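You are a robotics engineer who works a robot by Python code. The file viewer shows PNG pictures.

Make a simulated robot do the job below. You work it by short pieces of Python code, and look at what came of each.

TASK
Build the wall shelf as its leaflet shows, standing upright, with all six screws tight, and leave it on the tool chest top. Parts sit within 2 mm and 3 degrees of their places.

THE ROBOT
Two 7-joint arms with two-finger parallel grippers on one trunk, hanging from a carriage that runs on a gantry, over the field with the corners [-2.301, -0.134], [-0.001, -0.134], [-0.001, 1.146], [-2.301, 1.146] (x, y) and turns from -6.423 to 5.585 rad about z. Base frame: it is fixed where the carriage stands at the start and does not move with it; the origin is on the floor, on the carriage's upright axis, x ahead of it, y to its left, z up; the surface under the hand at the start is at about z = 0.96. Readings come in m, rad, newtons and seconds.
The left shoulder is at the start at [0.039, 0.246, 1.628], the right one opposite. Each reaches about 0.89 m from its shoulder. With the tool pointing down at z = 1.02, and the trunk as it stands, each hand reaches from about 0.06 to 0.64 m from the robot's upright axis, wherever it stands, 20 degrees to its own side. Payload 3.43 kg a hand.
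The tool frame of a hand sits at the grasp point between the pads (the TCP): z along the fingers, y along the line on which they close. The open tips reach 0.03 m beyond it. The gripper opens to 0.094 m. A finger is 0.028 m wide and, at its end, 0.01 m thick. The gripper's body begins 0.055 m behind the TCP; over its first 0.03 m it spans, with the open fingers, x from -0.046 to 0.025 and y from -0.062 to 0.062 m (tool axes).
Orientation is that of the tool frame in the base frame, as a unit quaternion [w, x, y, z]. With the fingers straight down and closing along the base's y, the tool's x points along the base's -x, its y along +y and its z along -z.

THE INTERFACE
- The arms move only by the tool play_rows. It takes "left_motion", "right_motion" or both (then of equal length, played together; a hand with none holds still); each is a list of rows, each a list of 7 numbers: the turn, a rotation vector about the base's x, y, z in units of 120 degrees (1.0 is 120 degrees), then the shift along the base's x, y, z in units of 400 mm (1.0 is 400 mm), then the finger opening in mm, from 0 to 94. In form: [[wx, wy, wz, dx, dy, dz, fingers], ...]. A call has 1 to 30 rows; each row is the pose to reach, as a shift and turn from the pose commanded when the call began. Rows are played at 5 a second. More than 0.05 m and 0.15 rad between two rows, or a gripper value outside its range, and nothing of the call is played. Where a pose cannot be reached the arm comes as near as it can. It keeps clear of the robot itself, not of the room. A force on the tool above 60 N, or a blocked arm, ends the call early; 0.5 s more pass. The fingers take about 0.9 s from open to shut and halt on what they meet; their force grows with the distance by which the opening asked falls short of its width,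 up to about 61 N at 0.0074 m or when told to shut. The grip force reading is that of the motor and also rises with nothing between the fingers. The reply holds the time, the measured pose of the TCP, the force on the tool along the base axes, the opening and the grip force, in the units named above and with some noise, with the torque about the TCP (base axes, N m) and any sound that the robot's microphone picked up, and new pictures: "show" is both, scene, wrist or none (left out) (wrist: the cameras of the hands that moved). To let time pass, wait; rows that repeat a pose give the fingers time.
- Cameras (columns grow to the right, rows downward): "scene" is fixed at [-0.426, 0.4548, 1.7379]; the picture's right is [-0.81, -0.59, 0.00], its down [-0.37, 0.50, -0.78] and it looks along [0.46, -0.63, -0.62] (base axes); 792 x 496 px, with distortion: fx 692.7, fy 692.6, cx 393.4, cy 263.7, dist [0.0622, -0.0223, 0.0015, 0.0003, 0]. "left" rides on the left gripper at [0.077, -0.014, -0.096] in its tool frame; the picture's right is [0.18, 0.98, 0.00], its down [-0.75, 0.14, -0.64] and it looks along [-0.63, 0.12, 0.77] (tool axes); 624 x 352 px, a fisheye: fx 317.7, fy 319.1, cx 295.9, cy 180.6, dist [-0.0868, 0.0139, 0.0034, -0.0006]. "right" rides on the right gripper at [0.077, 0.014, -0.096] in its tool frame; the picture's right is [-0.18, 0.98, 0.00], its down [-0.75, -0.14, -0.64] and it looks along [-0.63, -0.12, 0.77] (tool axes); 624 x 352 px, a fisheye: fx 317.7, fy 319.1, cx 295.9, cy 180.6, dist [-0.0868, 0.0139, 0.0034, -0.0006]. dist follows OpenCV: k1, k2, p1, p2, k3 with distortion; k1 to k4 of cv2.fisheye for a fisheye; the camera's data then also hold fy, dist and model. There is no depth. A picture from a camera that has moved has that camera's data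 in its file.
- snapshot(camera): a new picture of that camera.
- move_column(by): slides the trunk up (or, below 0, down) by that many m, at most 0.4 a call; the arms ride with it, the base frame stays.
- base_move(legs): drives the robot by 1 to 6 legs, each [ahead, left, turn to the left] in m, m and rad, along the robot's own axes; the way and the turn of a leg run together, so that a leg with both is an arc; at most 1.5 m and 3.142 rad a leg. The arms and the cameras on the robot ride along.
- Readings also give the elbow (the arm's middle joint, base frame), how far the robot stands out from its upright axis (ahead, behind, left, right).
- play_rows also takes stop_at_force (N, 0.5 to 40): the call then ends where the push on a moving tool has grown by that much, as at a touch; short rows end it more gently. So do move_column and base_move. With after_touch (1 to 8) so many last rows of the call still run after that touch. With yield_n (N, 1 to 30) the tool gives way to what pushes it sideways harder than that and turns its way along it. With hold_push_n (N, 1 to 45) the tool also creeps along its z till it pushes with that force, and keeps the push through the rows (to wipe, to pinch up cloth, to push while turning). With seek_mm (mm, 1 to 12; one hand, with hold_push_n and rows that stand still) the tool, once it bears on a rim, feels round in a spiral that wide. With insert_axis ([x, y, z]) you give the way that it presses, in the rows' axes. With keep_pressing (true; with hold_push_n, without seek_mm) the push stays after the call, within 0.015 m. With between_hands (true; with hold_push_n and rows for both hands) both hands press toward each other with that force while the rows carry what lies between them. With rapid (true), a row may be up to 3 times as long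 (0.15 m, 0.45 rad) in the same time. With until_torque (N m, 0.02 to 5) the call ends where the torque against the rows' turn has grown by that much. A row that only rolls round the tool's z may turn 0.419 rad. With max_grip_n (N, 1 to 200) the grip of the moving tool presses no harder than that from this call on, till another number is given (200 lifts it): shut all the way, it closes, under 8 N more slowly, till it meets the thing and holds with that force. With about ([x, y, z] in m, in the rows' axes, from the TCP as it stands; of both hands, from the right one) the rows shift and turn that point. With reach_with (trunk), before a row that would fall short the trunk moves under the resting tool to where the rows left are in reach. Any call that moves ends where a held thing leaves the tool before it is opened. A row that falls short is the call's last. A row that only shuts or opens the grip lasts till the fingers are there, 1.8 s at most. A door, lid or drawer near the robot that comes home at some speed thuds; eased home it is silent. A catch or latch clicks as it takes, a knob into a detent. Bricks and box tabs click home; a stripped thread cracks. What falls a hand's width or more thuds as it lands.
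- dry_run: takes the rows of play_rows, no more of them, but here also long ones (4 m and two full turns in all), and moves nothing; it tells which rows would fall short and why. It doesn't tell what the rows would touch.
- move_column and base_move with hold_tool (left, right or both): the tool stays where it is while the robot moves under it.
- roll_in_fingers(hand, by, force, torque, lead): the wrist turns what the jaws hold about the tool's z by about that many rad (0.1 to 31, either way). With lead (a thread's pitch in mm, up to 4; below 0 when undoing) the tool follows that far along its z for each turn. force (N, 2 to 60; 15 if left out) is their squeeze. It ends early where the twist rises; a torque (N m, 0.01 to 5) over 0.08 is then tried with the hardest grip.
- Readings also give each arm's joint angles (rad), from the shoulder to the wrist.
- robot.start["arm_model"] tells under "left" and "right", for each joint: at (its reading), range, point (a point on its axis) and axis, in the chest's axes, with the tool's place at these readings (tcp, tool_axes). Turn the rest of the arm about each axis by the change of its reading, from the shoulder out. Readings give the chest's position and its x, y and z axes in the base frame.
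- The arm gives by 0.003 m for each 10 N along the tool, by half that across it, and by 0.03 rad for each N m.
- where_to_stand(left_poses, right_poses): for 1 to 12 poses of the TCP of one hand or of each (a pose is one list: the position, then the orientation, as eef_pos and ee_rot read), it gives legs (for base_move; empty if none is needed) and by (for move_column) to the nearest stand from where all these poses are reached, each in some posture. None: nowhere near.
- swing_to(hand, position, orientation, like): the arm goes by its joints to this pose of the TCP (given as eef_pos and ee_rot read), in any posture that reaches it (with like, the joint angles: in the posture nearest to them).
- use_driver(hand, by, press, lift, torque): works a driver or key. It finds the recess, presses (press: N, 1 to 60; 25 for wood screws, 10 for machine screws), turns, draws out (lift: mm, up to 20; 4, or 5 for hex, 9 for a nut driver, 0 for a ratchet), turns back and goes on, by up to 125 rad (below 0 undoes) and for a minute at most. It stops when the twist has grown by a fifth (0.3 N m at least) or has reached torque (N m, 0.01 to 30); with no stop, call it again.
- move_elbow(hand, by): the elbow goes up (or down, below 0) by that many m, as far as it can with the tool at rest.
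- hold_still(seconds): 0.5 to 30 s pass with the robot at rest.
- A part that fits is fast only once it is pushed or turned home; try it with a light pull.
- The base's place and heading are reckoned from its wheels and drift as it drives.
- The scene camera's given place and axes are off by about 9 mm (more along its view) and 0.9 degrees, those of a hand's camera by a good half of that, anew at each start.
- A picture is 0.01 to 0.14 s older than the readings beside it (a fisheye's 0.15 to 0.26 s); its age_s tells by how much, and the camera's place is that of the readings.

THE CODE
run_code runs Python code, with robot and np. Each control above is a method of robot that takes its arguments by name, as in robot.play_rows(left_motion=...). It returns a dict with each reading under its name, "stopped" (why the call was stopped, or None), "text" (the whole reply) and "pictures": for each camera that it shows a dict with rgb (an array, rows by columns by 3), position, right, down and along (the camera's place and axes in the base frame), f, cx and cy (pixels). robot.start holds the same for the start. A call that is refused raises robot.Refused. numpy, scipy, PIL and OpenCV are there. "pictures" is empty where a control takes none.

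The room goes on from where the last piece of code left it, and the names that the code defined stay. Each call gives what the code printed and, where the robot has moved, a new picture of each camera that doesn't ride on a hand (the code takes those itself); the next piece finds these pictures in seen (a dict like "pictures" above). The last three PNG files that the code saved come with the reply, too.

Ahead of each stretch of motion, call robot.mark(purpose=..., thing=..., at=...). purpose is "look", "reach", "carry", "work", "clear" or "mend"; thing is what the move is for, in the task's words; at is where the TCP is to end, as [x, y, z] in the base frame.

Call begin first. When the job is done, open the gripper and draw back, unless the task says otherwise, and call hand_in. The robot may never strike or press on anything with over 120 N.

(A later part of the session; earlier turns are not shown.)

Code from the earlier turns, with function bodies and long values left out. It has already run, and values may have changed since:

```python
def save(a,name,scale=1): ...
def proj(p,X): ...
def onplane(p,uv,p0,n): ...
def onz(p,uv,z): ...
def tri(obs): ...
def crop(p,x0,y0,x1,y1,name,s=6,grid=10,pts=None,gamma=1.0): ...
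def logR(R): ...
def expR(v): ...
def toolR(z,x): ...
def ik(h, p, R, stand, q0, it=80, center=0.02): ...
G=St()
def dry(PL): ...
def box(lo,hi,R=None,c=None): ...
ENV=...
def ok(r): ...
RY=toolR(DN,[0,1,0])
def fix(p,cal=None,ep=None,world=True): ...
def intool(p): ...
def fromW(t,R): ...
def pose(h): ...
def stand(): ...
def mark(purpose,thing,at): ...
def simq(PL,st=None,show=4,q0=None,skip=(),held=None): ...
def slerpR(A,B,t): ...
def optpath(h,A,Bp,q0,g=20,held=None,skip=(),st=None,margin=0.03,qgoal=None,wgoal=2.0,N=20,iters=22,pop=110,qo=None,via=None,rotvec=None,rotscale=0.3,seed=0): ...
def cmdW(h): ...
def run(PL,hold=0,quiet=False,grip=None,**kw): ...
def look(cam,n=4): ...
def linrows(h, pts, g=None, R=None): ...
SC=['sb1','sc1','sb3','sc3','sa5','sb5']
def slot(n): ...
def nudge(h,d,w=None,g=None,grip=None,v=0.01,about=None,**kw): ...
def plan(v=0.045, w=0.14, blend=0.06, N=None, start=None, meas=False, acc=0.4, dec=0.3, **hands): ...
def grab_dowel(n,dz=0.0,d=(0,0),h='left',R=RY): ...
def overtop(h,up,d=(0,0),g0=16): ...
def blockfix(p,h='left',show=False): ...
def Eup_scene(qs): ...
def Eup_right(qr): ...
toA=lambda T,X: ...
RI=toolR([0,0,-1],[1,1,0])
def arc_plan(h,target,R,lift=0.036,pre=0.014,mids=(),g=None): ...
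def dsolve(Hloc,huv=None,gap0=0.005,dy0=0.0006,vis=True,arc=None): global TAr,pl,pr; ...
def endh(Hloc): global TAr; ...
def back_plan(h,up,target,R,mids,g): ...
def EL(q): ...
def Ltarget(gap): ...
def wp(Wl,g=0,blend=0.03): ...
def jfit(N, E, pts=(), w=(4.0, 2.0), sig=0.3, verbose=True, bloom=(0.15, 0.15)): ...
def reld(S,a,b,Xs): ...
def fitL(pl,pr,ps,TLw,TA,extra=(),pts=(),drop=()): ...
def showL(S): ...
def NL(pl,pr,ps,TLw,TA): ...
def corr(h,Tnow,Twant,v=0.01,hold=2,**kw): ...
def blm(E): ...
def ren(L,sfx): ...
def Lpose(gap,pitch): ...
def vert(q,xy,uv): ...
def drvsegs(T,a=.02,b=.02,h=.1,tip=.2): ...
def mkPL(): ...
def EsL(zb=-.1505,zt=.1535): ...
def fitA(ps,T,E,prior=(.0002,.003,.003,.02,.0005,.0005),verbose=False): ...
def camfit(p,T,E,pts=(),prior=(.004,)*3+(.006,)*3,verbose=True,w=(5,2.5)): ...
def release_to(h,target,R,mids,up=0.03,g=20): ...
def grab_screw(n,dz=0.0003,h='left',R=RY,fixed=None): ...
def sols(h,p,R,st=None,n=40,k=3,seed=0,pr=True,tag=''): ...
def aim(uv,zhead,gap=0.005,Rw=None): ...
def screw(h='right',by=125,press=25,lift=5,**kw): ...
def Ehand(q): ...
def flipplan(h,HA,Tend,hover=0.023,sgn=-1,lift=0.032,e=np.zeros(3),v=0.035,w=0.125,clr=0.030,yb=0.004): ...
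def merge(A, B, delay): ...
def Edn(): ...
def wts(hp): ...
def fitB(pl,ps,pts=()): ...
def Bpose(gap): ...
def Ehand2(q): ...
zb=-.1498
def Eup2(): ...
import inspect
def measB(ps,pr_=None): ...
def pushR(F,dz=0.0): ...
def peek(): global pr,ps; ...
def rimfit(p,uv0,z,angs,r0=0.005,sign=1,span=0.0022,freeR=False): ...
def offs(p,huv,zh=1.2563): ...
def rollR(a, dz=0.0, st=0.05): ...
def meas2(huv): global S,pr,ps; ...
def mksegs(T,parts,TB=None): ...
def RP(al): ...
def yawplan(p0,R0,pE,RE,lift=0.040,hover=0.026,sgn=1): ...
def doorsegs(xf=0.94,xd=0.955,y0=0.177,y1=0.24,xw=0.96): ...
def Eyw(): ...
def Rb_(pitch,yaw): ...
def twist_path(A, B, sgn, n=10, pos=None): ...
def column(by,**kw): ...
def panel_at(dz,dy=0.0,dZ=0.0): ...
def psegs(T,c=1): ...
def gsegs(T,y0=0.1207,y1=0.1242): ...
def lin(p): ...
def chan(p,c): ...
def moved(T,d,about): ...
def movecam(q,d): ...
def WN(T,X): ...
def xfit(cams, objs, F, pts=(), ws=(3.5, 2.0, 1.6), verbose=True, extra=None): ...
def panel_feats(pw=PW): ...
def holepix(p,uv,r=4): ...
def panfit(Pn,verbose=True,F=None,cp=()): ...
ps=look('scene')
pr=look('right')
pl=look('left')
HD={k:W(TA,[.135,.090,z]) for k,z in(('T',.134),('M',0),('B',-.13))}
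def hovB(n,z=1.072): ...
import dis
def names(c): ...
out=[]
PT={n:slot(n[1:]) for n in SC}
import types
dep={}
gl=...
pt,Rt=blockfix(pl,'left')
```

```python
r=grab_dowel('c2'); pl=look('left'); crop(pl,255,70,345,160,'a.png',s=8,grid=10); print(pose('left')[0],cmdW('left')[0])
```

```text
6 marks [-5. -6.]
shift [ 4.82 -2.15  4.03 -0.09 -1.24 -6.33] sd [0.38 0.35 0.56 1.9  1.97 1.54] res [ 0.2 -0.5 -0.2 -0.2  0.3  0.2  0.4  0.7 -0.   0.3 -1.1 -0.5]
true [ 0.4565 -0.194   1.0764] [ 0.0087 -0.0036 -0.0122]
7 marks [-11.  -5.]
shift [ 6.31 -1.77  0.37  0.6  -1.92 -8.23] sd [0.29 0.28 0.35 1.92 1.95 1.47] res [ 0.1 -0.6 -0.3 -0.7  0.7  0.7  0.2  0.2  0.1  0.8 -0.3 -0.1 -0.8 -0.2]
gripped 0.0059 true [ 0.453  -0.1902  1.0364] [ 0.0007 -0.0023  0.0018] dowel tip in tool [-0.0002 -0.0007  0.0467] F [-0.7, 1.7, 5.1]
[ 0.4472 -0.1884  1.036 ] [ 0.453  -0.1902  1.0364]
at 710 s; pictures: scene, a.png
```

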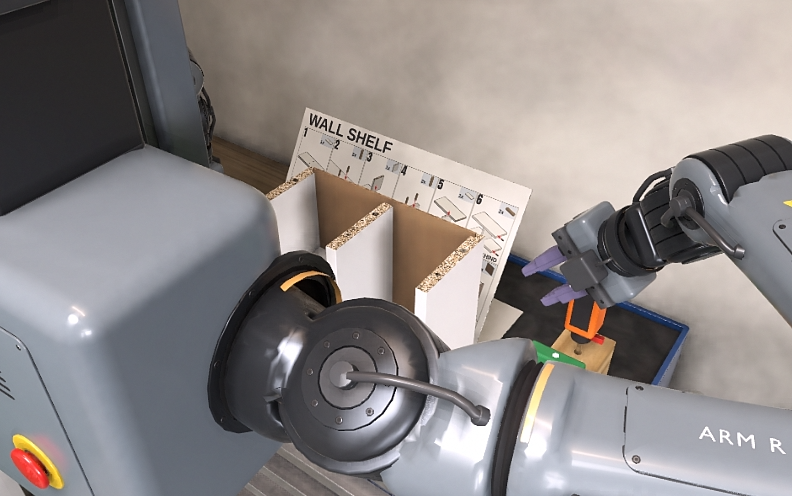

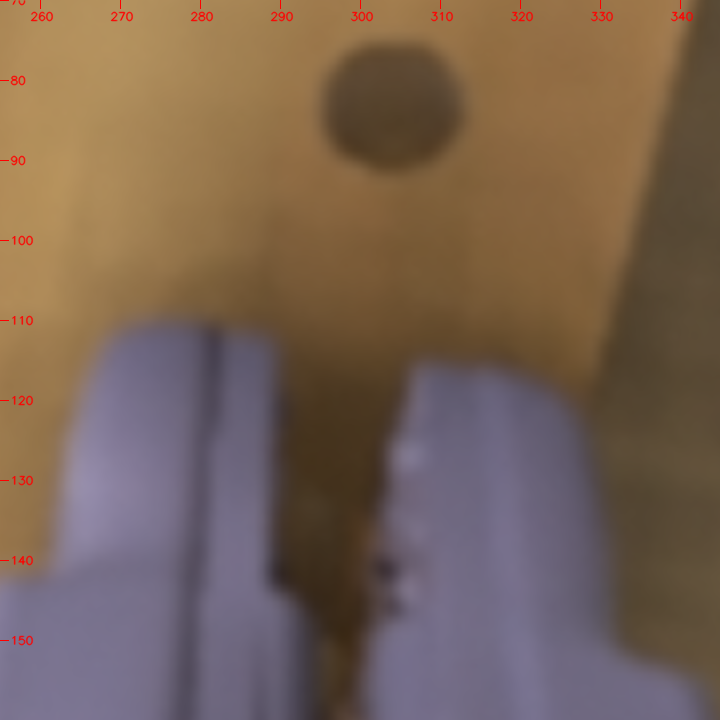

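```python
G.cmd['left']=fromW(np.array([0.4483,-0.1870,1.0338]),expR(-np.array([0.0087,-0.0036,-0.0122]))@RY)
ERRW=np.array([-0.0045,0.001,-0.001])
def carry_plan(hole,tipz,gap=0.008,R=RI,via=(0.03,0.03,0.07),lift=0.036,held=None):
    p0,R0=cmdW('left'); tg=hole+[0,0,tipz+gap]-ERRW; A0=(p0+[0,0,lift],R0); q0=ik('left',A0[0],A0[1],stand(),np.array(G.r['left_joint angles']),30,0.0)[0]
    Wl=optpath('left',A0,(tg+[0.006,0,0.022],R),q0,g=10,held=G.held['left'],via=list(via),iters=18,margin=0.03)
    return plan(left=[(p0+[0,0,0.02],R0,None,0.001,0.016),(A0[0],R0,None,0.012)]+wp(Wl,0)+[(tg,R,0)]),tg
PL,tg=carry_plan(HD['B'],0.0467); simq(PL,show=3); dry(PL)
```

```text
opt cost 5.71 min clear 0.031 q end [ 2.25 -0.15 -1.76  1.5  -1.31  0.69  2.41]
left
  2 [ 0.433 -0.186  1.086] e0.000 mg0.24 [ 1.83  1.1  -2.09  1.7  -1.22  0.1   2.1 ] el[0.54 0.08 1.43] block 0.035 oth0.38 cg0.180 | held block 0.016
  5 [ 0.343 -0.185  1.176] e0.000 mg0.24 [ 1.95  1.15 -1.96  1.93 -1.22  0.21  2.19] el[0.55 0.1  1.45] leaf 0.072 oth0.38 cg0.176 | held leaf 0.071
  8 [ 0.243 -0.199  1.257] e0.000 mg0.31 [ 2.01  1.05 -1.82  2.01 -1.15  0.33  2.37] el[0.53 0.07 1.48] w_T 0.065 oth0.38 cg0.171 | held w_T 0.077
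  11 [ 0.129 -0.19   1.312] e0.000 mg0.32 [ 2.05  0.78 -1.72  1.96 -1.15  0.46  2.56] el[0.47 0.02 1.52] w_P 0.034 oth0.31 cg0.164 | held w_P 0.036
  14 [ 0.007 -0.154  1.331] e0.000 mg0.26 [ 2.12  0.37 -1.68  1.83 -1.21  0.57  2.6 ] el[ 0.35 -0.04  1.57] w_P 0.047 oth0.19 cg0.158 | held w_P 0.033
  17 [-0.098 -0.13   1.322] e0.000 mg0.16 [ 2.24 -0.11 -1.75  1.53 -1.3   0.68  2.43] el[ 0.19 -0.03  1.61] w_P 0.042 oth0.07 cg0.151 | held w_B 0.027
  19 [-0.111 -0.129  1.3  ] e0.000 mg0.18 [ 2.21 -0.17 -1.78  1.51 -1.29  0.65  2.44] el[ 0.17 -0.03  1.6 ] w_P 0.021 oth0.04 cg0.153 | held w_B 0.004
20 rows; dry: every row is in reach
at 710 s; pictures: scene
```

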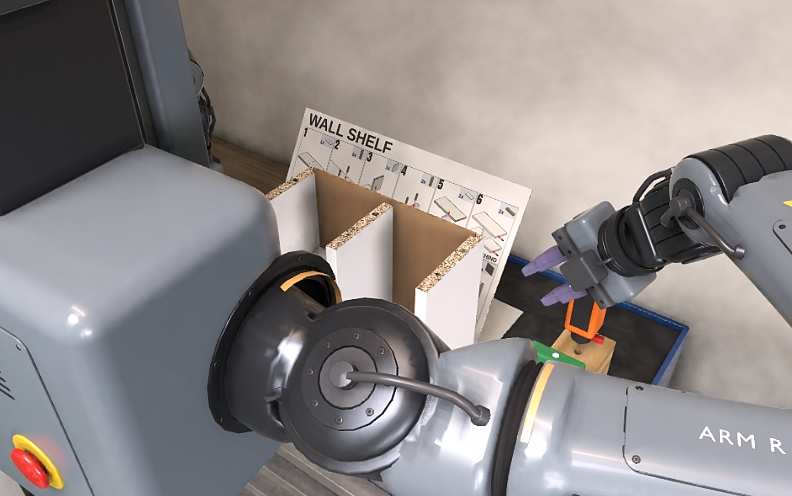

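```python
pr0,Rr0=cmdW('right'); PR=plan(v=0.015,right=[(pr0+[-0.045,0,0],Rr0,None)]); PLm=merge(PL,PR,8)
mark('carry','dowel',HD['B']+[0,0,0.036])
r=ok(run(PLm,hold=1))
def dlook(k,w=30):
    global pl,ps,pr
    pl=look('left'); ps=look('scene'); pr=look('right'); crop(pl,265,70,325,130,'a.png',s=11,grid=5)
    u,v=proj(fix(ps),HD[k])[0]; crop(ps,int(u)-22,int(v)-30,int(u)+22,int(v)+14,'b.png',s=14,grid=5)
    u,v=proj(fix(pr),HD[k])[0]; crop(pr,int(u)-40,int(v)-25,int(u)+20,int(v)+35,'c.png',s=11,grid=5)
    p_,R_=pose('left'); print('TCP',p_,'above end',p_[2]-HD[k][2],'tilt',(R_[:2,2]*1000).round(1))
dlook('B')
```

```text
t 714.5 stopped: None
  > left joints allow a turn about the tool's z of: [2.443, -0.524]
  > right joints allow a turn about the tool's z of: [3.316, -2.443]
  > stops so far: 1
  left p [-0.1109, -0.131, 1.3003] F [0.4, 0.2, 0.3] T [-0.01, 0.02, -0.02] open 0.0059 gf 60.8 q [2.253, -0.176, -1.813, 1.51, -1.237, 0.695, 2.456] el [0.1703, -0.0229, 1.6009]
  right p [-0.2679, -0.1542, 1.2428] F [-0.1, 0.8, 0.4] T [0.01, -0.02, -0.01] open 0.0302 gf 0.0 q [2.201, 1.485, -2.054, 2.189, -1.021, 0.475, -0.463] el [-0.5821, 0.1435, 1.4249]
  pose left [-0.1115 -0.1288  1.2996] err [-0.4  0.1  0.1  3.  -4.4  2.2]
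  pose right [-0.2678 -0.1511  1.2437] err [ 2.2 -1.1 -0.1 -1.6 -2.   8.8]
TCP [-0.1115 -0.1288  1.2996] above end 0.05579882073110576 tilt [4.3 3. ]
at 715 s; pictures: scene, a.png, b.png, c.png
```

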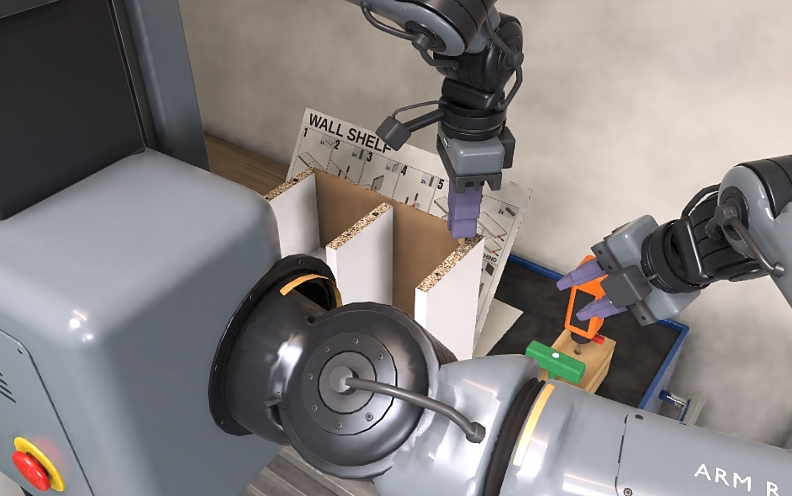

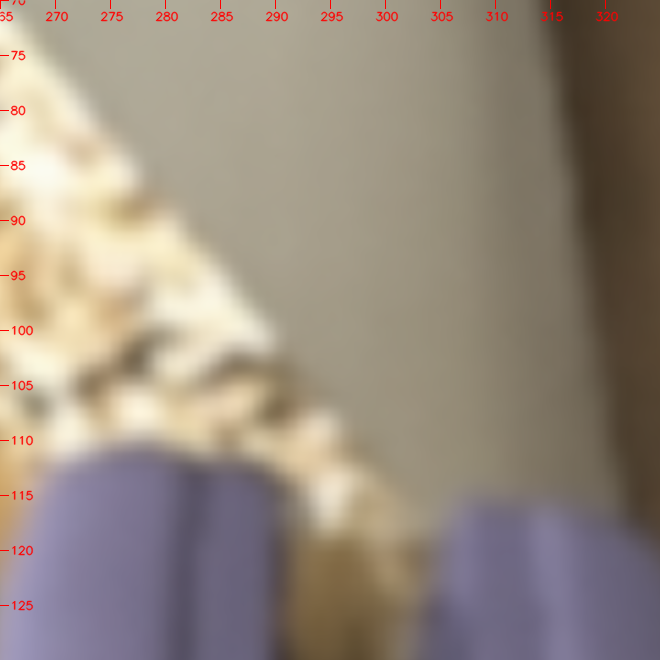

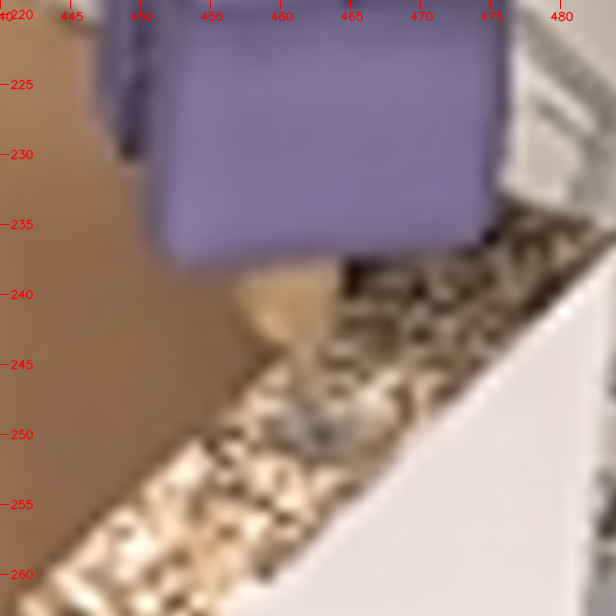

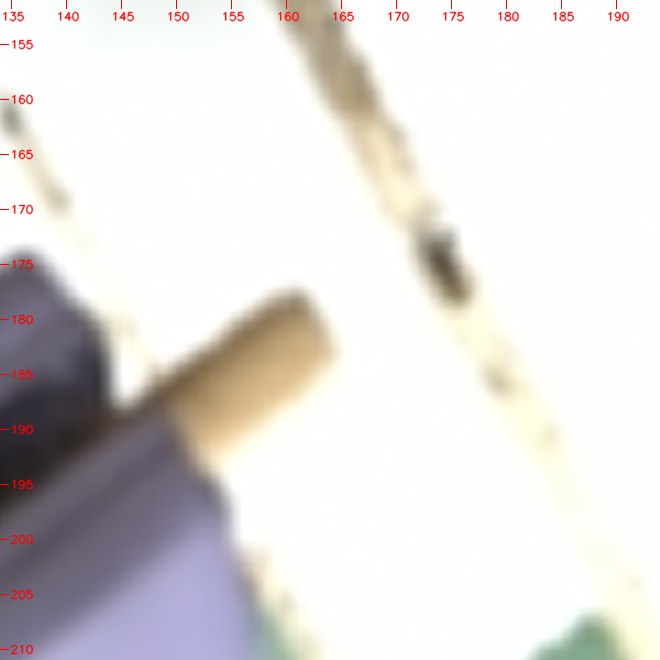

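```python
def dtri(sh,stip,rh,rtip):
    qs,qr=fix(ps),fix(pr); H=tri([(qs,sh),(qr,rh)]); D=tri([(qs,stip),(qr,rtip)]); print('hole',H,'tip',D,'\ntip-hole mm',((D[0]-H[0])*1000).round(2)); return D[0]-H[0]
d=dtri((462.6,249.6),(460.4,241.3),(174.2,175.2),(162.3,180.3))
p_,R_=pose('left'); print('by readings',((p_+R_@G.dw-HD['B'])*1000).round(2))
```

```text
hole (array([-0.115 , -0.1285,  1.2437]), [array([0., 0.]), array([-0., -0.])]) tip (array([-0.1106, -0.1294,  1.2536]), [array([ 0. , -0.1]), array([0.1, 0. ])]) 
tip-hole mm [ 4.41 -0.93  9.97]
by readings [ 3.64 -0.51  9.12]
at 715 s; pictures: none, as the robot has not moved
```

```python
ok(nudge('left',[-0.0042,0.0008,-0.0068],w=np.array([-0.003,0.004,0]),about=[0,0,0.0467],hold=2,quiet=True)); dlook('B')
```

```text
TCP [-0.1159 -0.1275  1.2929] above end 0.04908807285208572 tilt [-0.6 -1.2]
at 715 s; pictures: scene, a.png, b.png, c.png
```

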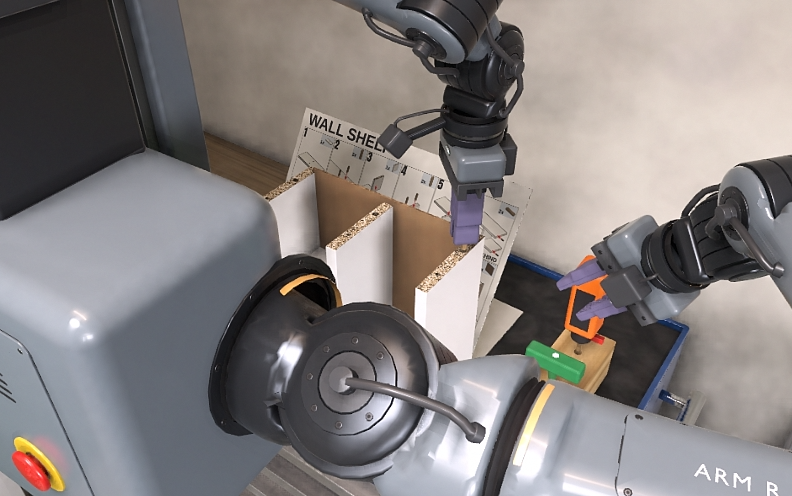

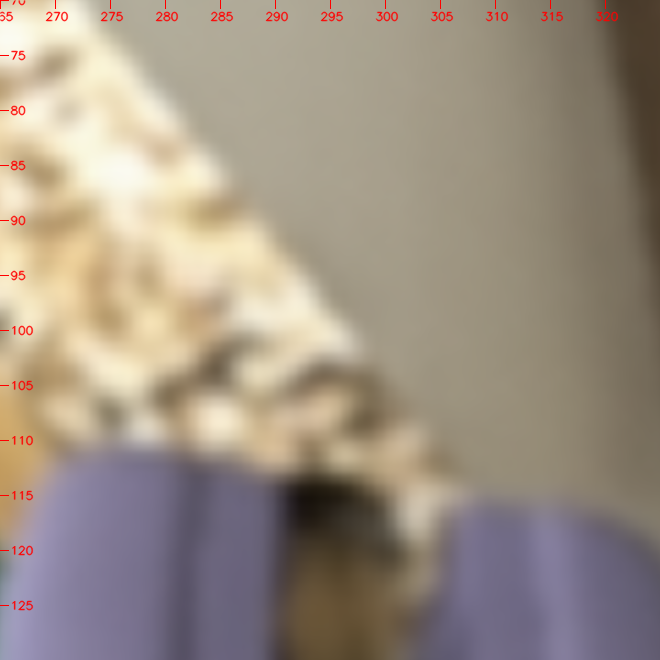

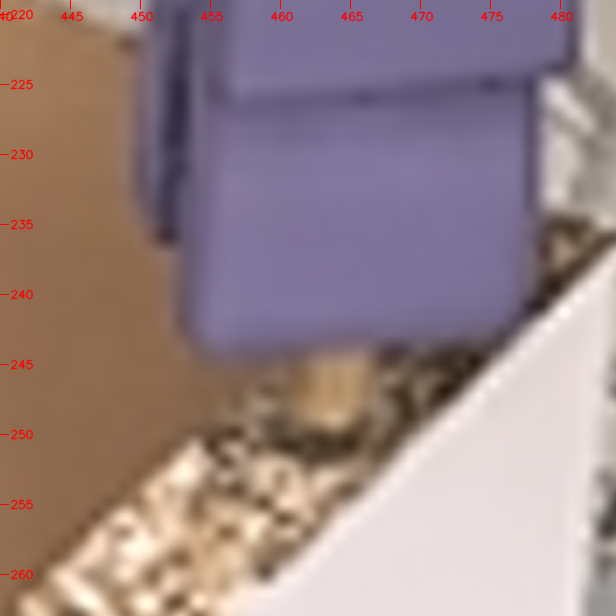

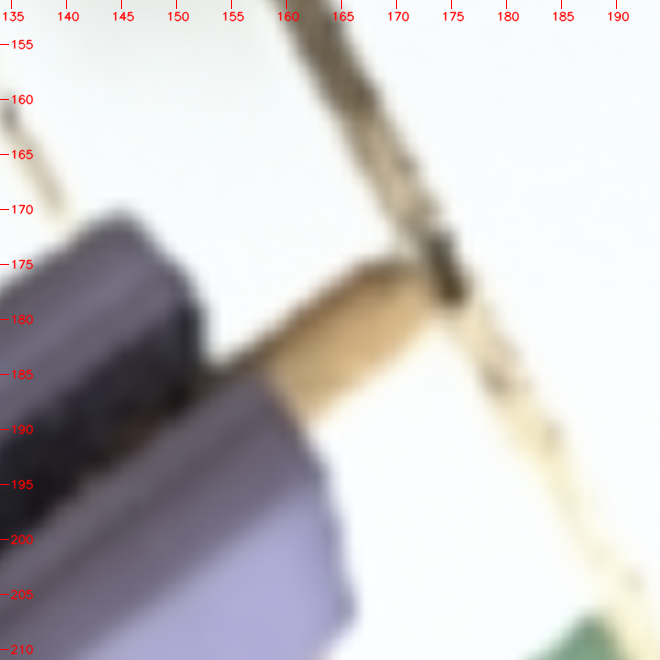

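```python
def dinsert(k,d,tipz):
    c0=cmdW('left')[0]; d=np.array([d[0],d[1],0.]); h=pose('left')[0][2]-HD[k][2]; mark('work','dowel',HD[k]+[0,0,0.0375])
    r=run(linrows('left',[(c0+d,0.002),(c0+d+[0,0,-(h-tipz)-0.0155],0.003)]),stop_at_force=14,quiet=True); print(r['stopped'],r['left_force'],'tip depth',HD[k][2]-(pose('left')[0][2]-tipz),pose('left')[0]-HD[k]); return r
r=dinsert('B',(0.0007,0.0),0.0462); dlook('B')
```

```text
stopped in row 8 (left hand): the force on the tool changed by as much as was asked; the commanded pose now lies on the row's line, as far along as the tool got [1.0, -2.5, -1.8] tip depth 0.0085440020327896 [ 0.0006 -0.0002  0.0377]
TCP [-0.115  -0.128   1.2815] above end 0.03765599796721042 tilt [ 1.6 -1.6]
at 718 s; pictures: scene, a.png, b.png, c.png
```

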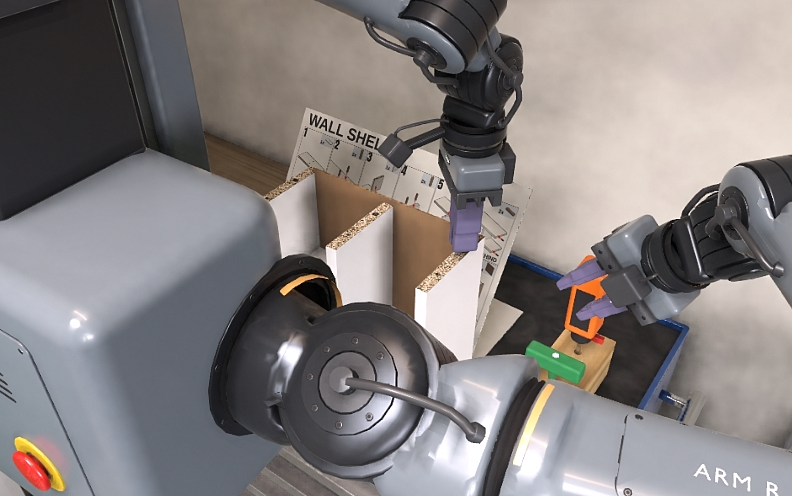

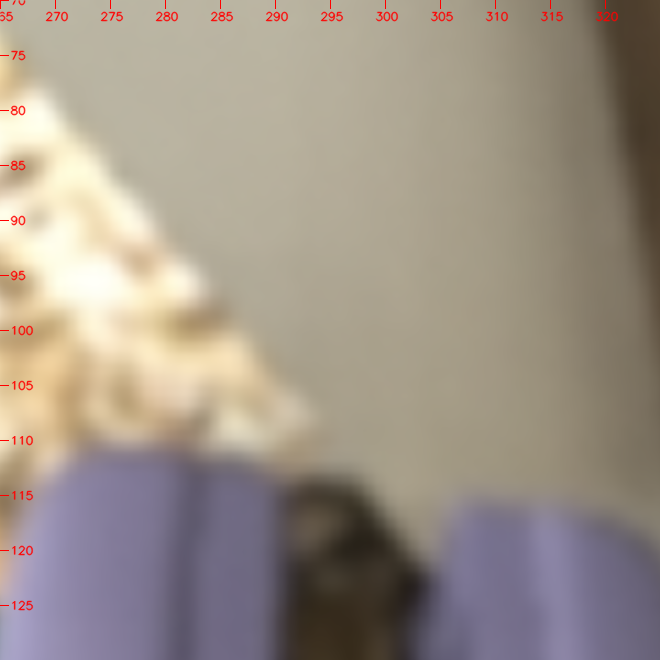

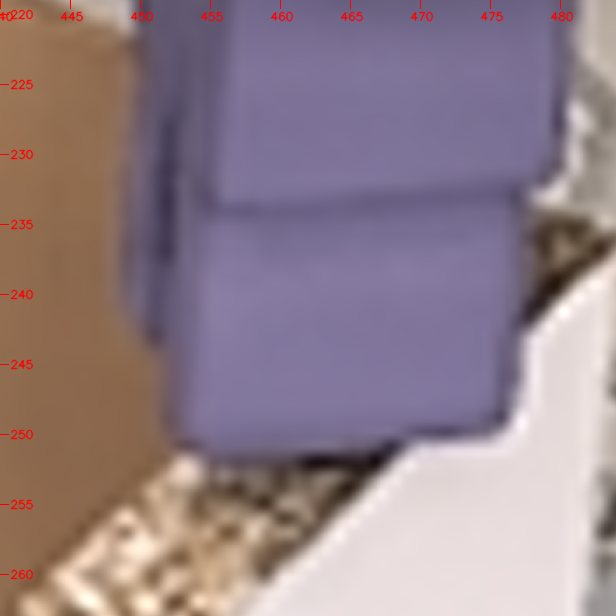

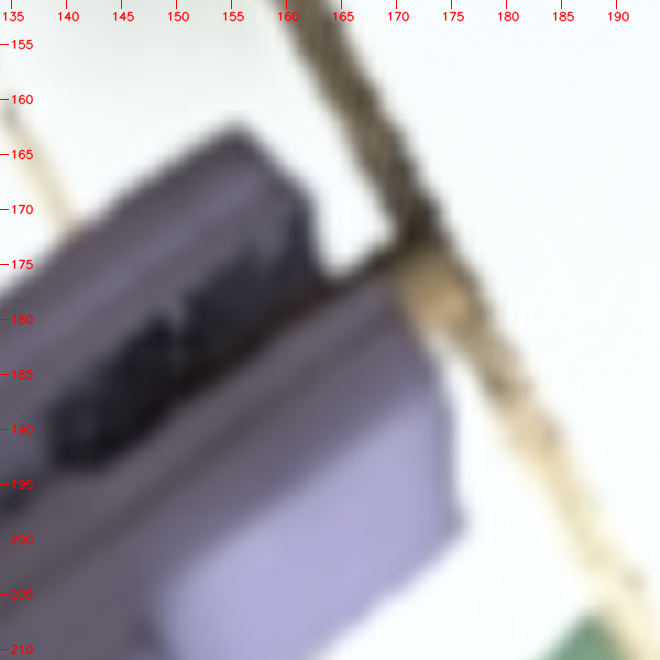

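```python
overtop('left',0.018); c0=cmdW('left')[0]; print(pose('left')[0]-HD['B'])
r=ok(run(linrows('left',[(c0+[0,0,-0.004],0.004),(c0+[0,0,-0.026],0.004)]),hold=2,quiet=True)); print(r['left_mean force'],pose('left')[0]-HD['B'],r.get('heard'))
```

```text
[0.001  0.0001 0.0554]
[4.11, 6.78, 33.92] [ 0.001  -0.001   0.0438] None
at 722 s; pictures: scene
```

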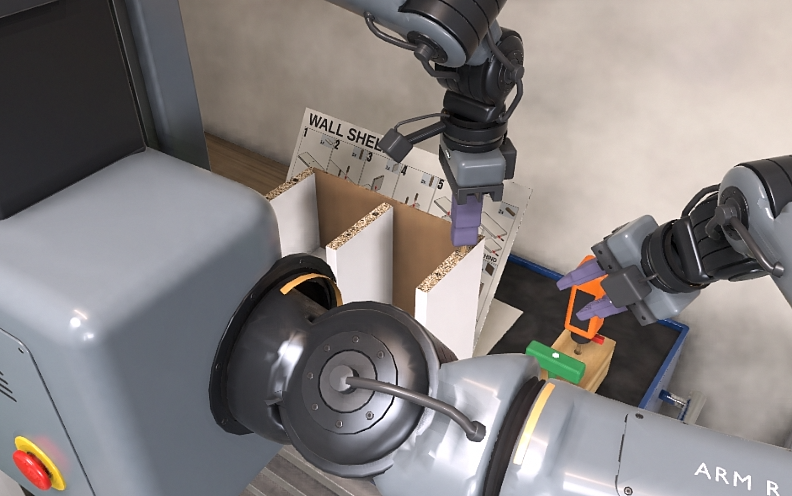

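```python
c1=cmdW('left')[0]
r=ok(run(linrows('left',[(c1+[0.002,0.0035,-0.012],0.003)]),hold=2,quiet=True)); print(r['left_mean force'],pose('left')[0]-HD['B'],r.get('heard'))
```

```text
[3.28, 2.83, 46.23] [ 0.0008 -0.0002  0.0382] None
at 723 s; pictures: scene
```

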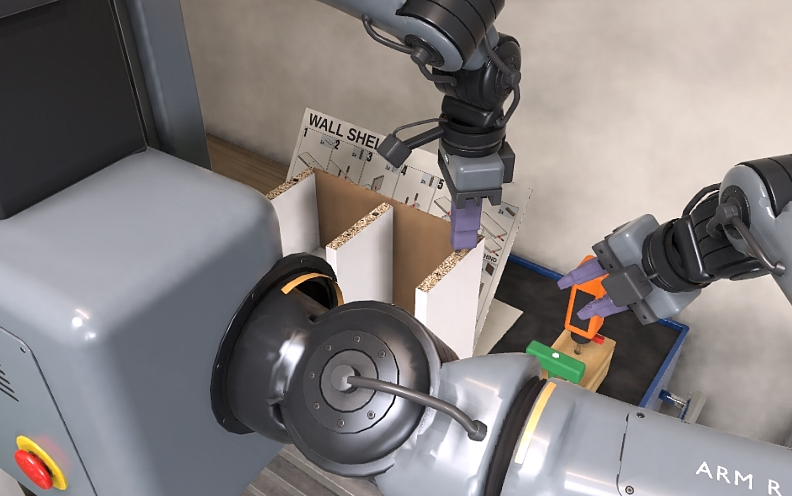

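```python
c1=cmdW('left')[0]
r=ok(run(linrows('left',[(c1+[0.0005,0.0006,-0.003],0.0015)]),hold=2,quiet=True)); print(r['left_mean force'],pose('left')[0]-HD['B'])
def return_plan(k,n,z=1.070,via=(0.03,0.03,0.07),R=RY,top=None):
    p0,R0=cmdW('left'); up=np.r_[(HD[k] if top is None else top)[:2],(HD[k][2]+0.068) if top is None else top[2]]; q0=ik('left',up,R0,stand(),np.array(G.r['left_joint angles']),30,0.0)[0]
    tg=np.r_[slot(n)[:2],z]+[-0.005,0.002,0]
    Wl=optpath('left',(up,R0),(tg+[-0.004,0,0.03],R),q0,g=20,via=list(via),iters=18,margin=0.03)
    return plan(left=[(up,R0,0,0.010,0.02)]+wp(Wl,20)+[(tg,R,20)]),tg
def addD(k): ENV['d_'+k]=box(HD[k]-[.005,.005,0],HD[k]+[.005,.005,.010])
addD('B'); PL,tg=return_plan('B','a3'); simq(PL,show=3); dry(PL)
```

```text
[0.77, -0.46, 49.81] [ 0.0009 -0.0002  0.0371]
opt cost 3.68 min clear 0.029 q end [ 1.97  0.87 -2.28  1.67 -1.15  0.21  2.28]
left
  2 [-0.113 -0.129  1.309] e0.000 mg0.19 [ 2.25 -0.17 -1.78  1.5  -1.27  0.69  2.44] el[ 0.17 -0.02  1.6 ] d_B 0.026 oth0.08 cg0.150 
  5 [-0.02  -0.176  1.315] e0.000 mg0.21 [ 2.2   0.12 -1.82  1.63 -1.26  0.65  2.43] el[ 0.27 -0.04  1.6 ] w_P 0.034 oth0.18 cg0.153 
  8 [ 0.094 -0.222  1.274] e0.000 mg0.22 [ 2.13  0.37 -1.94  1.68 -1.25  0.56  2.43] el[ 0.35 -0.04  1.57] w_P 0.038 oth0.29 cg0.159 
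  11 [ 0.211 -0.227  1.214] e0.000 mg0.23 [ 2.09  0.6  -2.07  1.76 -1.24  0.41  2.4 ] el[ 0.42 -0.02  1.53] w_T 0.032 oth0.38 cg0.167 
  14 [ 0.322 -0.222  1.145] e0.000 mg0.27 [ 2.03  0.79 -2.21  1.75 -1.2   0.27  2.32] el[0.48 0.01 1.5 ] leaf 0.025 oth0.38 cg0.174 
  17 [ 0.386 -0.218  1.078] e0.000 mg0.27 [ 1.92  0.86 -2.29  1.65 -1.11  0.19  2.27] el[0.5  0.02 1.46] leaf 0.013 oth0.38 cg0.177 
  18 [ 0.387 -0.218  1.07 ] e0.000 mg0.27 [ 1.91  0.86 -2.3   1.64 -1.09  0.18  2.27] el[0.5  0.02 1.46] leaf 0.011 oth0.38 cg0.178 
19 rows; dry: every row is in reach
at 724 s; pictures: scene
```

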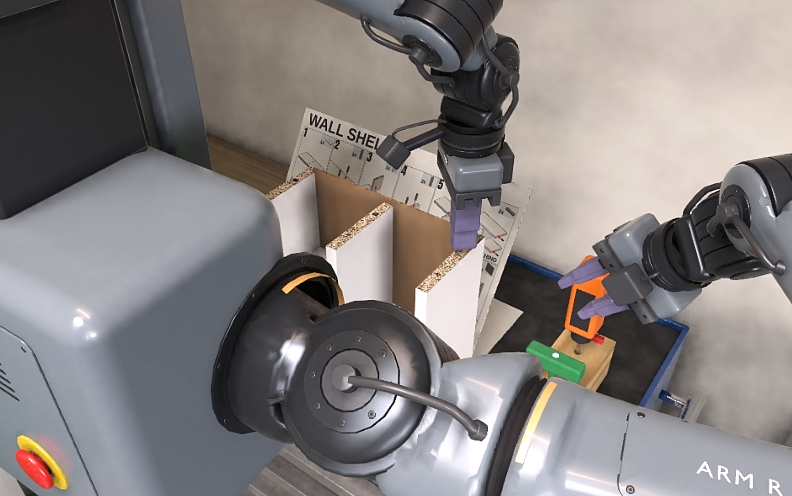

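```python
R00=toolR([0,0,-1],[1,0,0])
def return_plan(k,n,z=1.070,R=R00,top=None):
    p0,R0=cmdW('left'); up=np.r_[HD[k][:2],HD[k][2]+0.066] if top is None else top
    tg=np.r_[slot(n)[:2],z]+[-0.005,0.002,0]; m1=np.array([max(0.27,up[0]+0.1),-0.15,max(up[2],1.315)]); m2=np.array([tg[0]+0.012,tg[1]+0.01,1.20])
    return plan(left=[(up,R0,0,0.012,0.02),(m1,slerpR(R0,R,0.7),20,0.09),(m2,R,20,0.07),(tg,R,20)]),tg
PL,tg=return_plan('B','a3'); simq(PL,show=2); dry(PL)
```

```text
left
  1 [-0.114 -0.126  1.29 ] e0.000 mg0.21 [ 2.22 -0.18 -1.79  1.53 -1.25  0.65  2.47] el[ 0.17 -0.03  1.59] d_B 0.006 oth0.08 cg0.153 
  3 [-0.09  -0.129  1.31 ] e0.000 mg0.20 [ 2.26 -0.1  -1.78  1.58 -1.27  0.68  2.41] el[ 0.19 -0.03  1.61] d_B 0.026 oth0.11 cg0.151 
  5 [-0.01  -0.134  1.311] e0.000 mg0.21 [ 2.27  0.12 -1.82  1.78 -1.26  0.65  2.26] el[ 0.27 -0.03  1.61] w_P 0.031 oth0.18 cg0.154 
  7 [ 0.076 -0.139  1.312] e0.000 mg0.20 [ 2.31  0.34 -1.89  1.94 -1.26  0.63  2.04] el[ 0.34 -0.01  1.62] w_P 0.032 oth0.26 cg0.157 
  9 [ 0.162 -0.144  1.314] e0.000 mg0.17 [ 2.38  0.54 -2.    2.02 -1.3   0.62  1.75] el[0.4  0.03 1.61] w_P 0.033 oth0.35 cg0.161 
  11 [ 0.247 -0.153  1.305] e0.000 mg0.12 [ 2.43  0.71 -2.14  2.02 -1.35  0.58  1.4 ] el[0.45 0.06 1.6 ] w_T 0.076 oth0.38 cg0.169 
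  13 [ 0.321 -0.174  1.268] e0.000 mg0.13 [ 2.4   0.82 -2.28  1.93 -1.34  0.48  1.06] el[0.48 0.07 1.57] leaf 0.121 oth0.38 cg0.180 
  15 [ 0.378 -0.2    1.21 ] e0.000 mg0.17 [ 2.3   0.86 -2.39  1.8  -1.25  0.39  0.79] el[0.49 0.06 1.54] leaf 0.078 oth0.38 cg0.189 
  17 [ 0.393 -0.214  1.129] e0.000 mg0.13 [ 2.13  0.85 -2.44  1.71 -1.1   0.3   0.73] el[0.49 0.03 1.51] leaf 0.040 oth0.38 cg0.189 
  19 [ 0.388 -0.218  1.077] e0.000 mg0.12 [ 2.01  0.81 -2.44  1.67 -1.    0.24  0.74] el[0.49 0.02 1.48] leaf 0.027 oth0.38 cg0.188 
  20 [ 0.387 -0.218  1.07 ] e0.000 mg0.12 [ 1.99  0.81 -2.44  1.66 -0.99  0.24  0.74] el[0.49 0.01 1.48] block 0.020 oth0.38 cg0.188 
21 rows; dry: every row is in reach
at 724 s; pictures: scene
```

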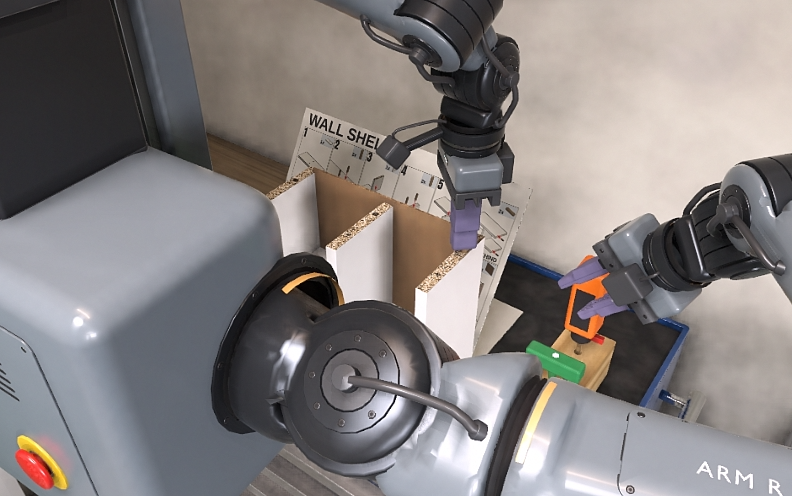

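```python
mark('reach','dowel',tg)
r=ok(run(PL,hold=1)); pl=look('left'); pt,Rt=blockfix(pl,'left'); print('true',pt,logR(Rt@R00.T),'slot',slot('a3'))
q=fix(pl); crop(pl,150,0,450,250,'a.png',s=3.5,grid=20)
```

```text
t 729.0 stopped: None
  > left joints allow a turn about the tool's z of: [3.665, -2.443]
  > stops so far: 1
  left p [0.3891, -0.2169, 1.0724] F [-0.1, -0.5, -0.4] T [-0.02, -0.02, 0.06] open 0.0199 gf 0.0 q [1.862, 0.876, -2.22, 1.625, -1.141, 0.161, 0.674] el [0.4979, 0.0232, 1.4511]
  pose left [ 0.3878 -0.2177  1.0718] err [ 0.3  0.5  1.8 -0.2 -3.4  1.8]
10 marks [-2.  5.]
shift [  3.99  -1.39   0.4   -2.92  -1.01 -11.7 ] sd [0.34 0.37 0.28 1.81 1.95 1.25] res [-0.1 -0.7 -0.4 -0.6 -0.2 -0.3 -0.1 -0.1  0.1  0.5  0.2 -0.4  0.4 -0.2  0.5  0.3 -0.6  0.4 -0.3  0.9]
true [ 0.3917 -0.2184  1.0722] [-0.0032 -0.0044 -0.0099] slot [ 0.3925 -0.2202  1.0146]
at 729 s; pictures: scene, a.png
```

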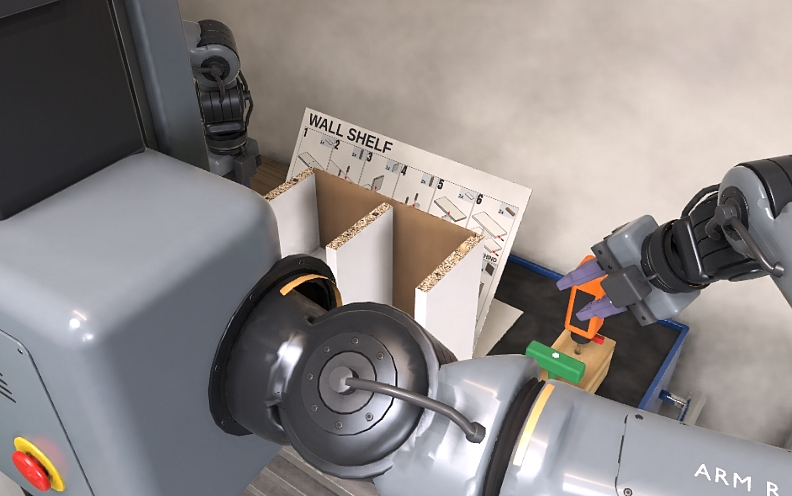

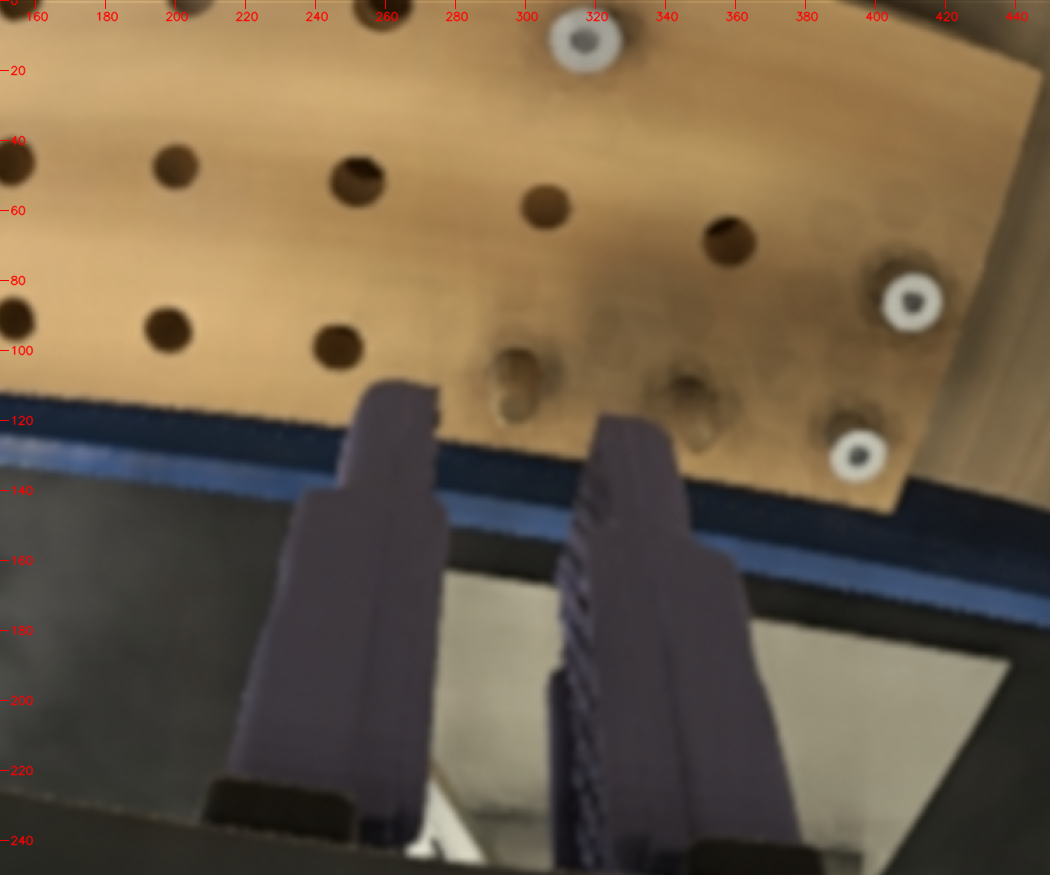

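```python
def pick(n,pt,Rt,R=R00,z=1.0385,thing='dowel',**kw):
    c0,Rc=cmdW('left'); s=slot(n); d=np.array([s[0],s[1],z])-pt; w=logR(R@Rt.T); w[2]*=0.3; R1=expR(w)@Rc; mark('reach',thing,np.r_[s[:2],z])
    r=ok(run(plan(v=0.02,blend=0.008,left=[(c0+d+[0,0,0.016],R1,20),(c0+d,R1,20)]),grip={'left':0},quiet=True,**kw))
    p=look('left'); p2,R2_=blockfix(p,'left'); G.empty.append(n); print('gripped',r['left_opening'],'true',p2,'F',r['left_force']); return p2,R2_
def out_plan(hole,tipz,gap=0.007,R=RI,lift=0.036):
    p0,R0=cmdW('left'); tg=hole+[0,0,tipz+gap]; zt_=max(tg[2]+0.025,1.325)
    Wl=[(p0+[0,0,0.02],R0,None,0.001,0.016),(p0+[0,0,lift],R0,None,0.012),(np.array([p0[0]+0.005,max(p0[1]+0.02,-0.22),1.20]),R0,None,0.07),(np.array([max(0.28,tg[0]+0.12),(tg[1]-0.17)/2,zt_]),slerpR(R0,R,0.5),None,0.09),(tg+[0.02,0,zt_-tg[2]],R,None,0.02),(tg,R,None)]
    return plan(left=Wl),tg
p2,R2_=pick('a3',pt,Rt); G.dw=R2_.T@(np.r_[slot('a3')[:2],0.9897]-p2); print(G.dw); G.held['left']=np.array([[0,0,0.05],[0,0,0.04]])
PL,tg=out_plan(HD['M'],G.dw[2]); simq(PL,show=3); d_=dry(PL); assert 'every row' in d_['text'] and 0.005<G.r['left_opening']<0.007
mark('carry','dowel',HD['M']+[0,0,0.038]); r=ok(run(PL,hold=1)); dlook('M')
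```

```text
9 marks [-3.  8.]
shift [  4.36  -1.65   0.22  -3.45  -1.05 -11.44] sd [0.28 0.31 0.24 1.75 1.94 1.25] res [-0.2 -0.7 -0.4 -0.5 -0.2 -0.4  0.  -0.   0.   0.6  0.1 -0.3  0.4 -0.   0.3  0.3 -0.6  0.9]
gripped 0.0057 true [ 0.3934 -0.2209  1.0389] F [-0.2, 0.6, -0.5]
[-0.0009 -0.0005  0.0492]
left
  2 [ 0.389 -0.216  1.096] e0.000 mg0.25 [ 1.88  0.91 -2.16  1.64 -1.22  0.17  0.66] el[0.5  0.03 1.45] leaf 0.029 oth0.38 cg0.187 | held block 0.026
  5 [ 0.37 -0.19  1.22] e0.000 mg0.00 [ 2.12  0.95 -2.07  1.79 -1.47  0.3   0.81] el[0.51 0.06 1.5 ] leaf 0.088 oth0.38 cg0.181 | held leaf 0.106
  8 [ 0.279 -0.155  1.306] e0.000 mg0.00 [ 2.36  0.8  -2.07  1.98 -1.47  0.53  1.37] el[0.48 0.06 1.57] w_T 0.107 oth0.38 cg0.163 | held w_T 0.121
  11 [ 0.153 -0.137  1.326] e0.000 mg0.07 [ 2.31  0.55 -1.88  2.   -1.4   0.61  1.95] el[0.4  0.02 1.6 ] w_P 0.045 oth0.34 cg0.154 | held w_T 0.029
  14 [ 0.034 -0.127  1.321] e0.000 mg0.12 [ 2.25  0.25 -1.77  1.88 -1.35  0.62  2.36] el[ 0.31 -0.02  1.61] w_P 0.041 oth0.22 cg0.154 | held w_M 0.026
  16 [ 0.014 -0.127  1.301] e0.000 mg0.15 [ 2.21  0.2  -1.77  1.86 -1.32  0.58  2.4 ] el[ 0.29 -0.03  1.6 ] w_P 0.022 oth0.20 cg0.157 | held w_M 0.004
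17 rows; dry: every row is in reach
t 734.5 stopped: None
  > left joints allow a turn about the tool's z of: [5.76, -0.524]
  > stops so far: 1
  left p [0.014, -0.1276, 1.3] F [1.5, 0.2, 1.0] T [0.02, 0.01, 0.0] open 0.0057 gf 60.7 q [2.327, 0.176, -1.904, 1.881, -1.143, 0.648, 2.457] el [0.2867, -0.0103, 1.6261]
  pose left [ 0.0139 -0.127   1.3004] err [-0.5  0.1 -0.1 -0.4  4.9  1.9]
TCP [ 0.0139 -0.127   1.3004] above end 0.05613362754944373 tilt [-4.9 -0.4]
at 735 s; pictures: scene, a.png, b.png, c.png
```

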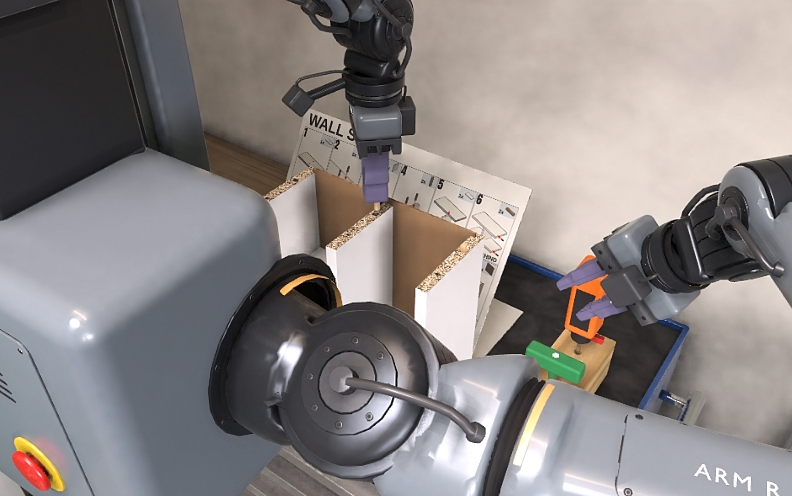

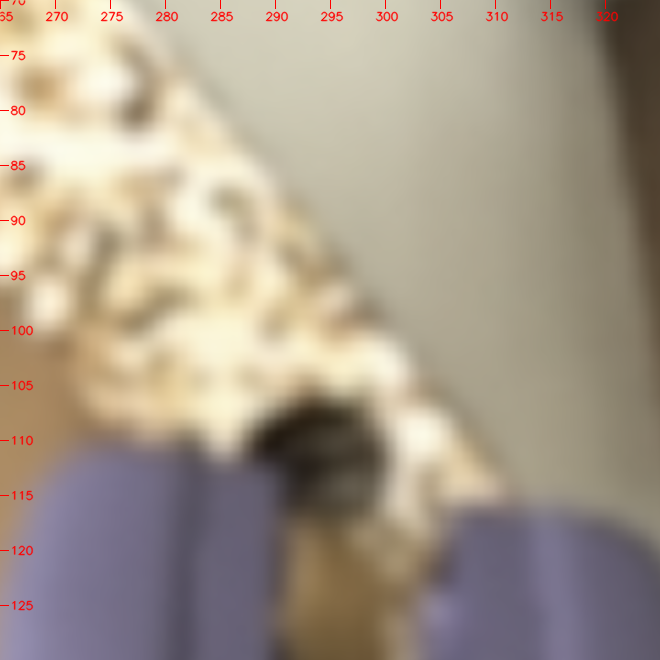

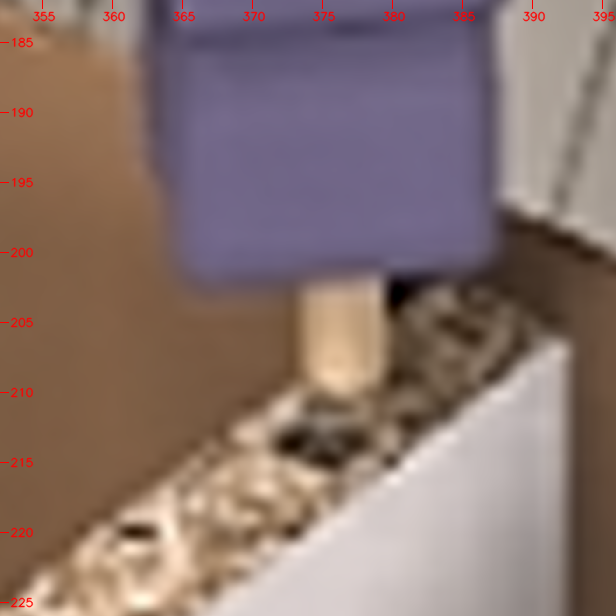

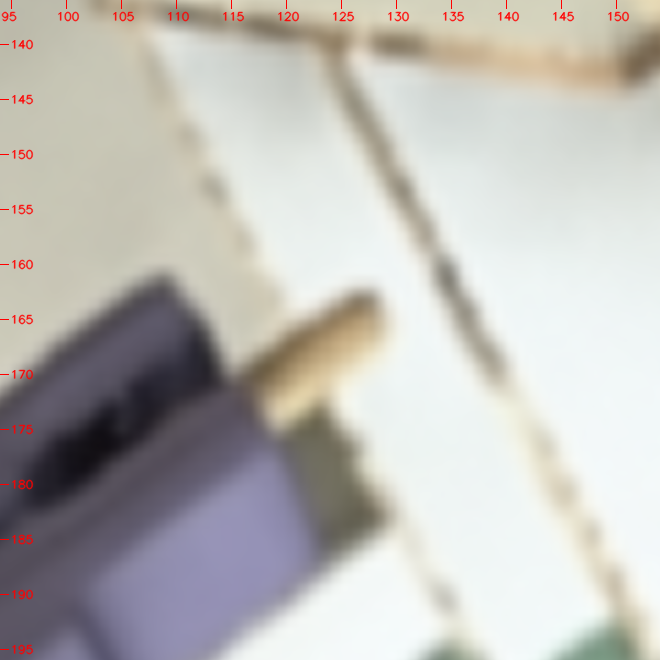

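```python
def dtrim(k,huv,apex,su,shole,tipz):
    p_,R_=pose('left'); q=intool(pl); zh=p_[2]-HD[k][2]; X=onplane(q,[huv],[0,0,zh],[0,0,1])[0]; D=onplane(q,[apex],[0,0,tipz-0.0008],[0,0,1])[0]-[0.0038,0,0]; D[1]=-0.0005
    dl=R_@np.array([X[0]-D[0],X[1]-D[1],zh-tipz]); qs=fix(ps); H=onz(qs,[shole],HD[k][2])[0]; u0=proj(qs,H+[0,0,zh-tipz+0.006])[0][0]; rt=np.array(qs['right']); sc=(u0-su)*np.linalg.norm(H-qs['position'])/692.7
    print('hole in tool',X,'dowel',D,'move by left cam',(dl*1000).round(2),'along scene right',round(dl@rt*1000,2),'scene says',round(sc*1000,2)); return dl
dl=dtrim('M',(293.8,112.2),(295.5,117.4),376.4,(375.0,213.4),0.049)
```

```text
hole in tool [ 0.0013 -0.0003  0.0561] dowel [-0.0013 -0.0005  0.0482] move by left cam [ 1.99  1.73 -7.14] along scene right -2.67 scene says -1.92
at 735 s; pictures: none, as the robot has not moved
```

```python
ok(nudge('left',[0.0017,0.0015,-0.0045],w=np.array([0.0004,-0.004,0]),about=[0,0,0.049],hold=2,quiet=True)); dlook('M')
```

```text
TCP [ 0.0149 -0.1258  1.296 ] above end 0.0516763120105026 tilt [1.3 5.8]
at 735 s; pictures: scene, a.png, b.png, c.png
```

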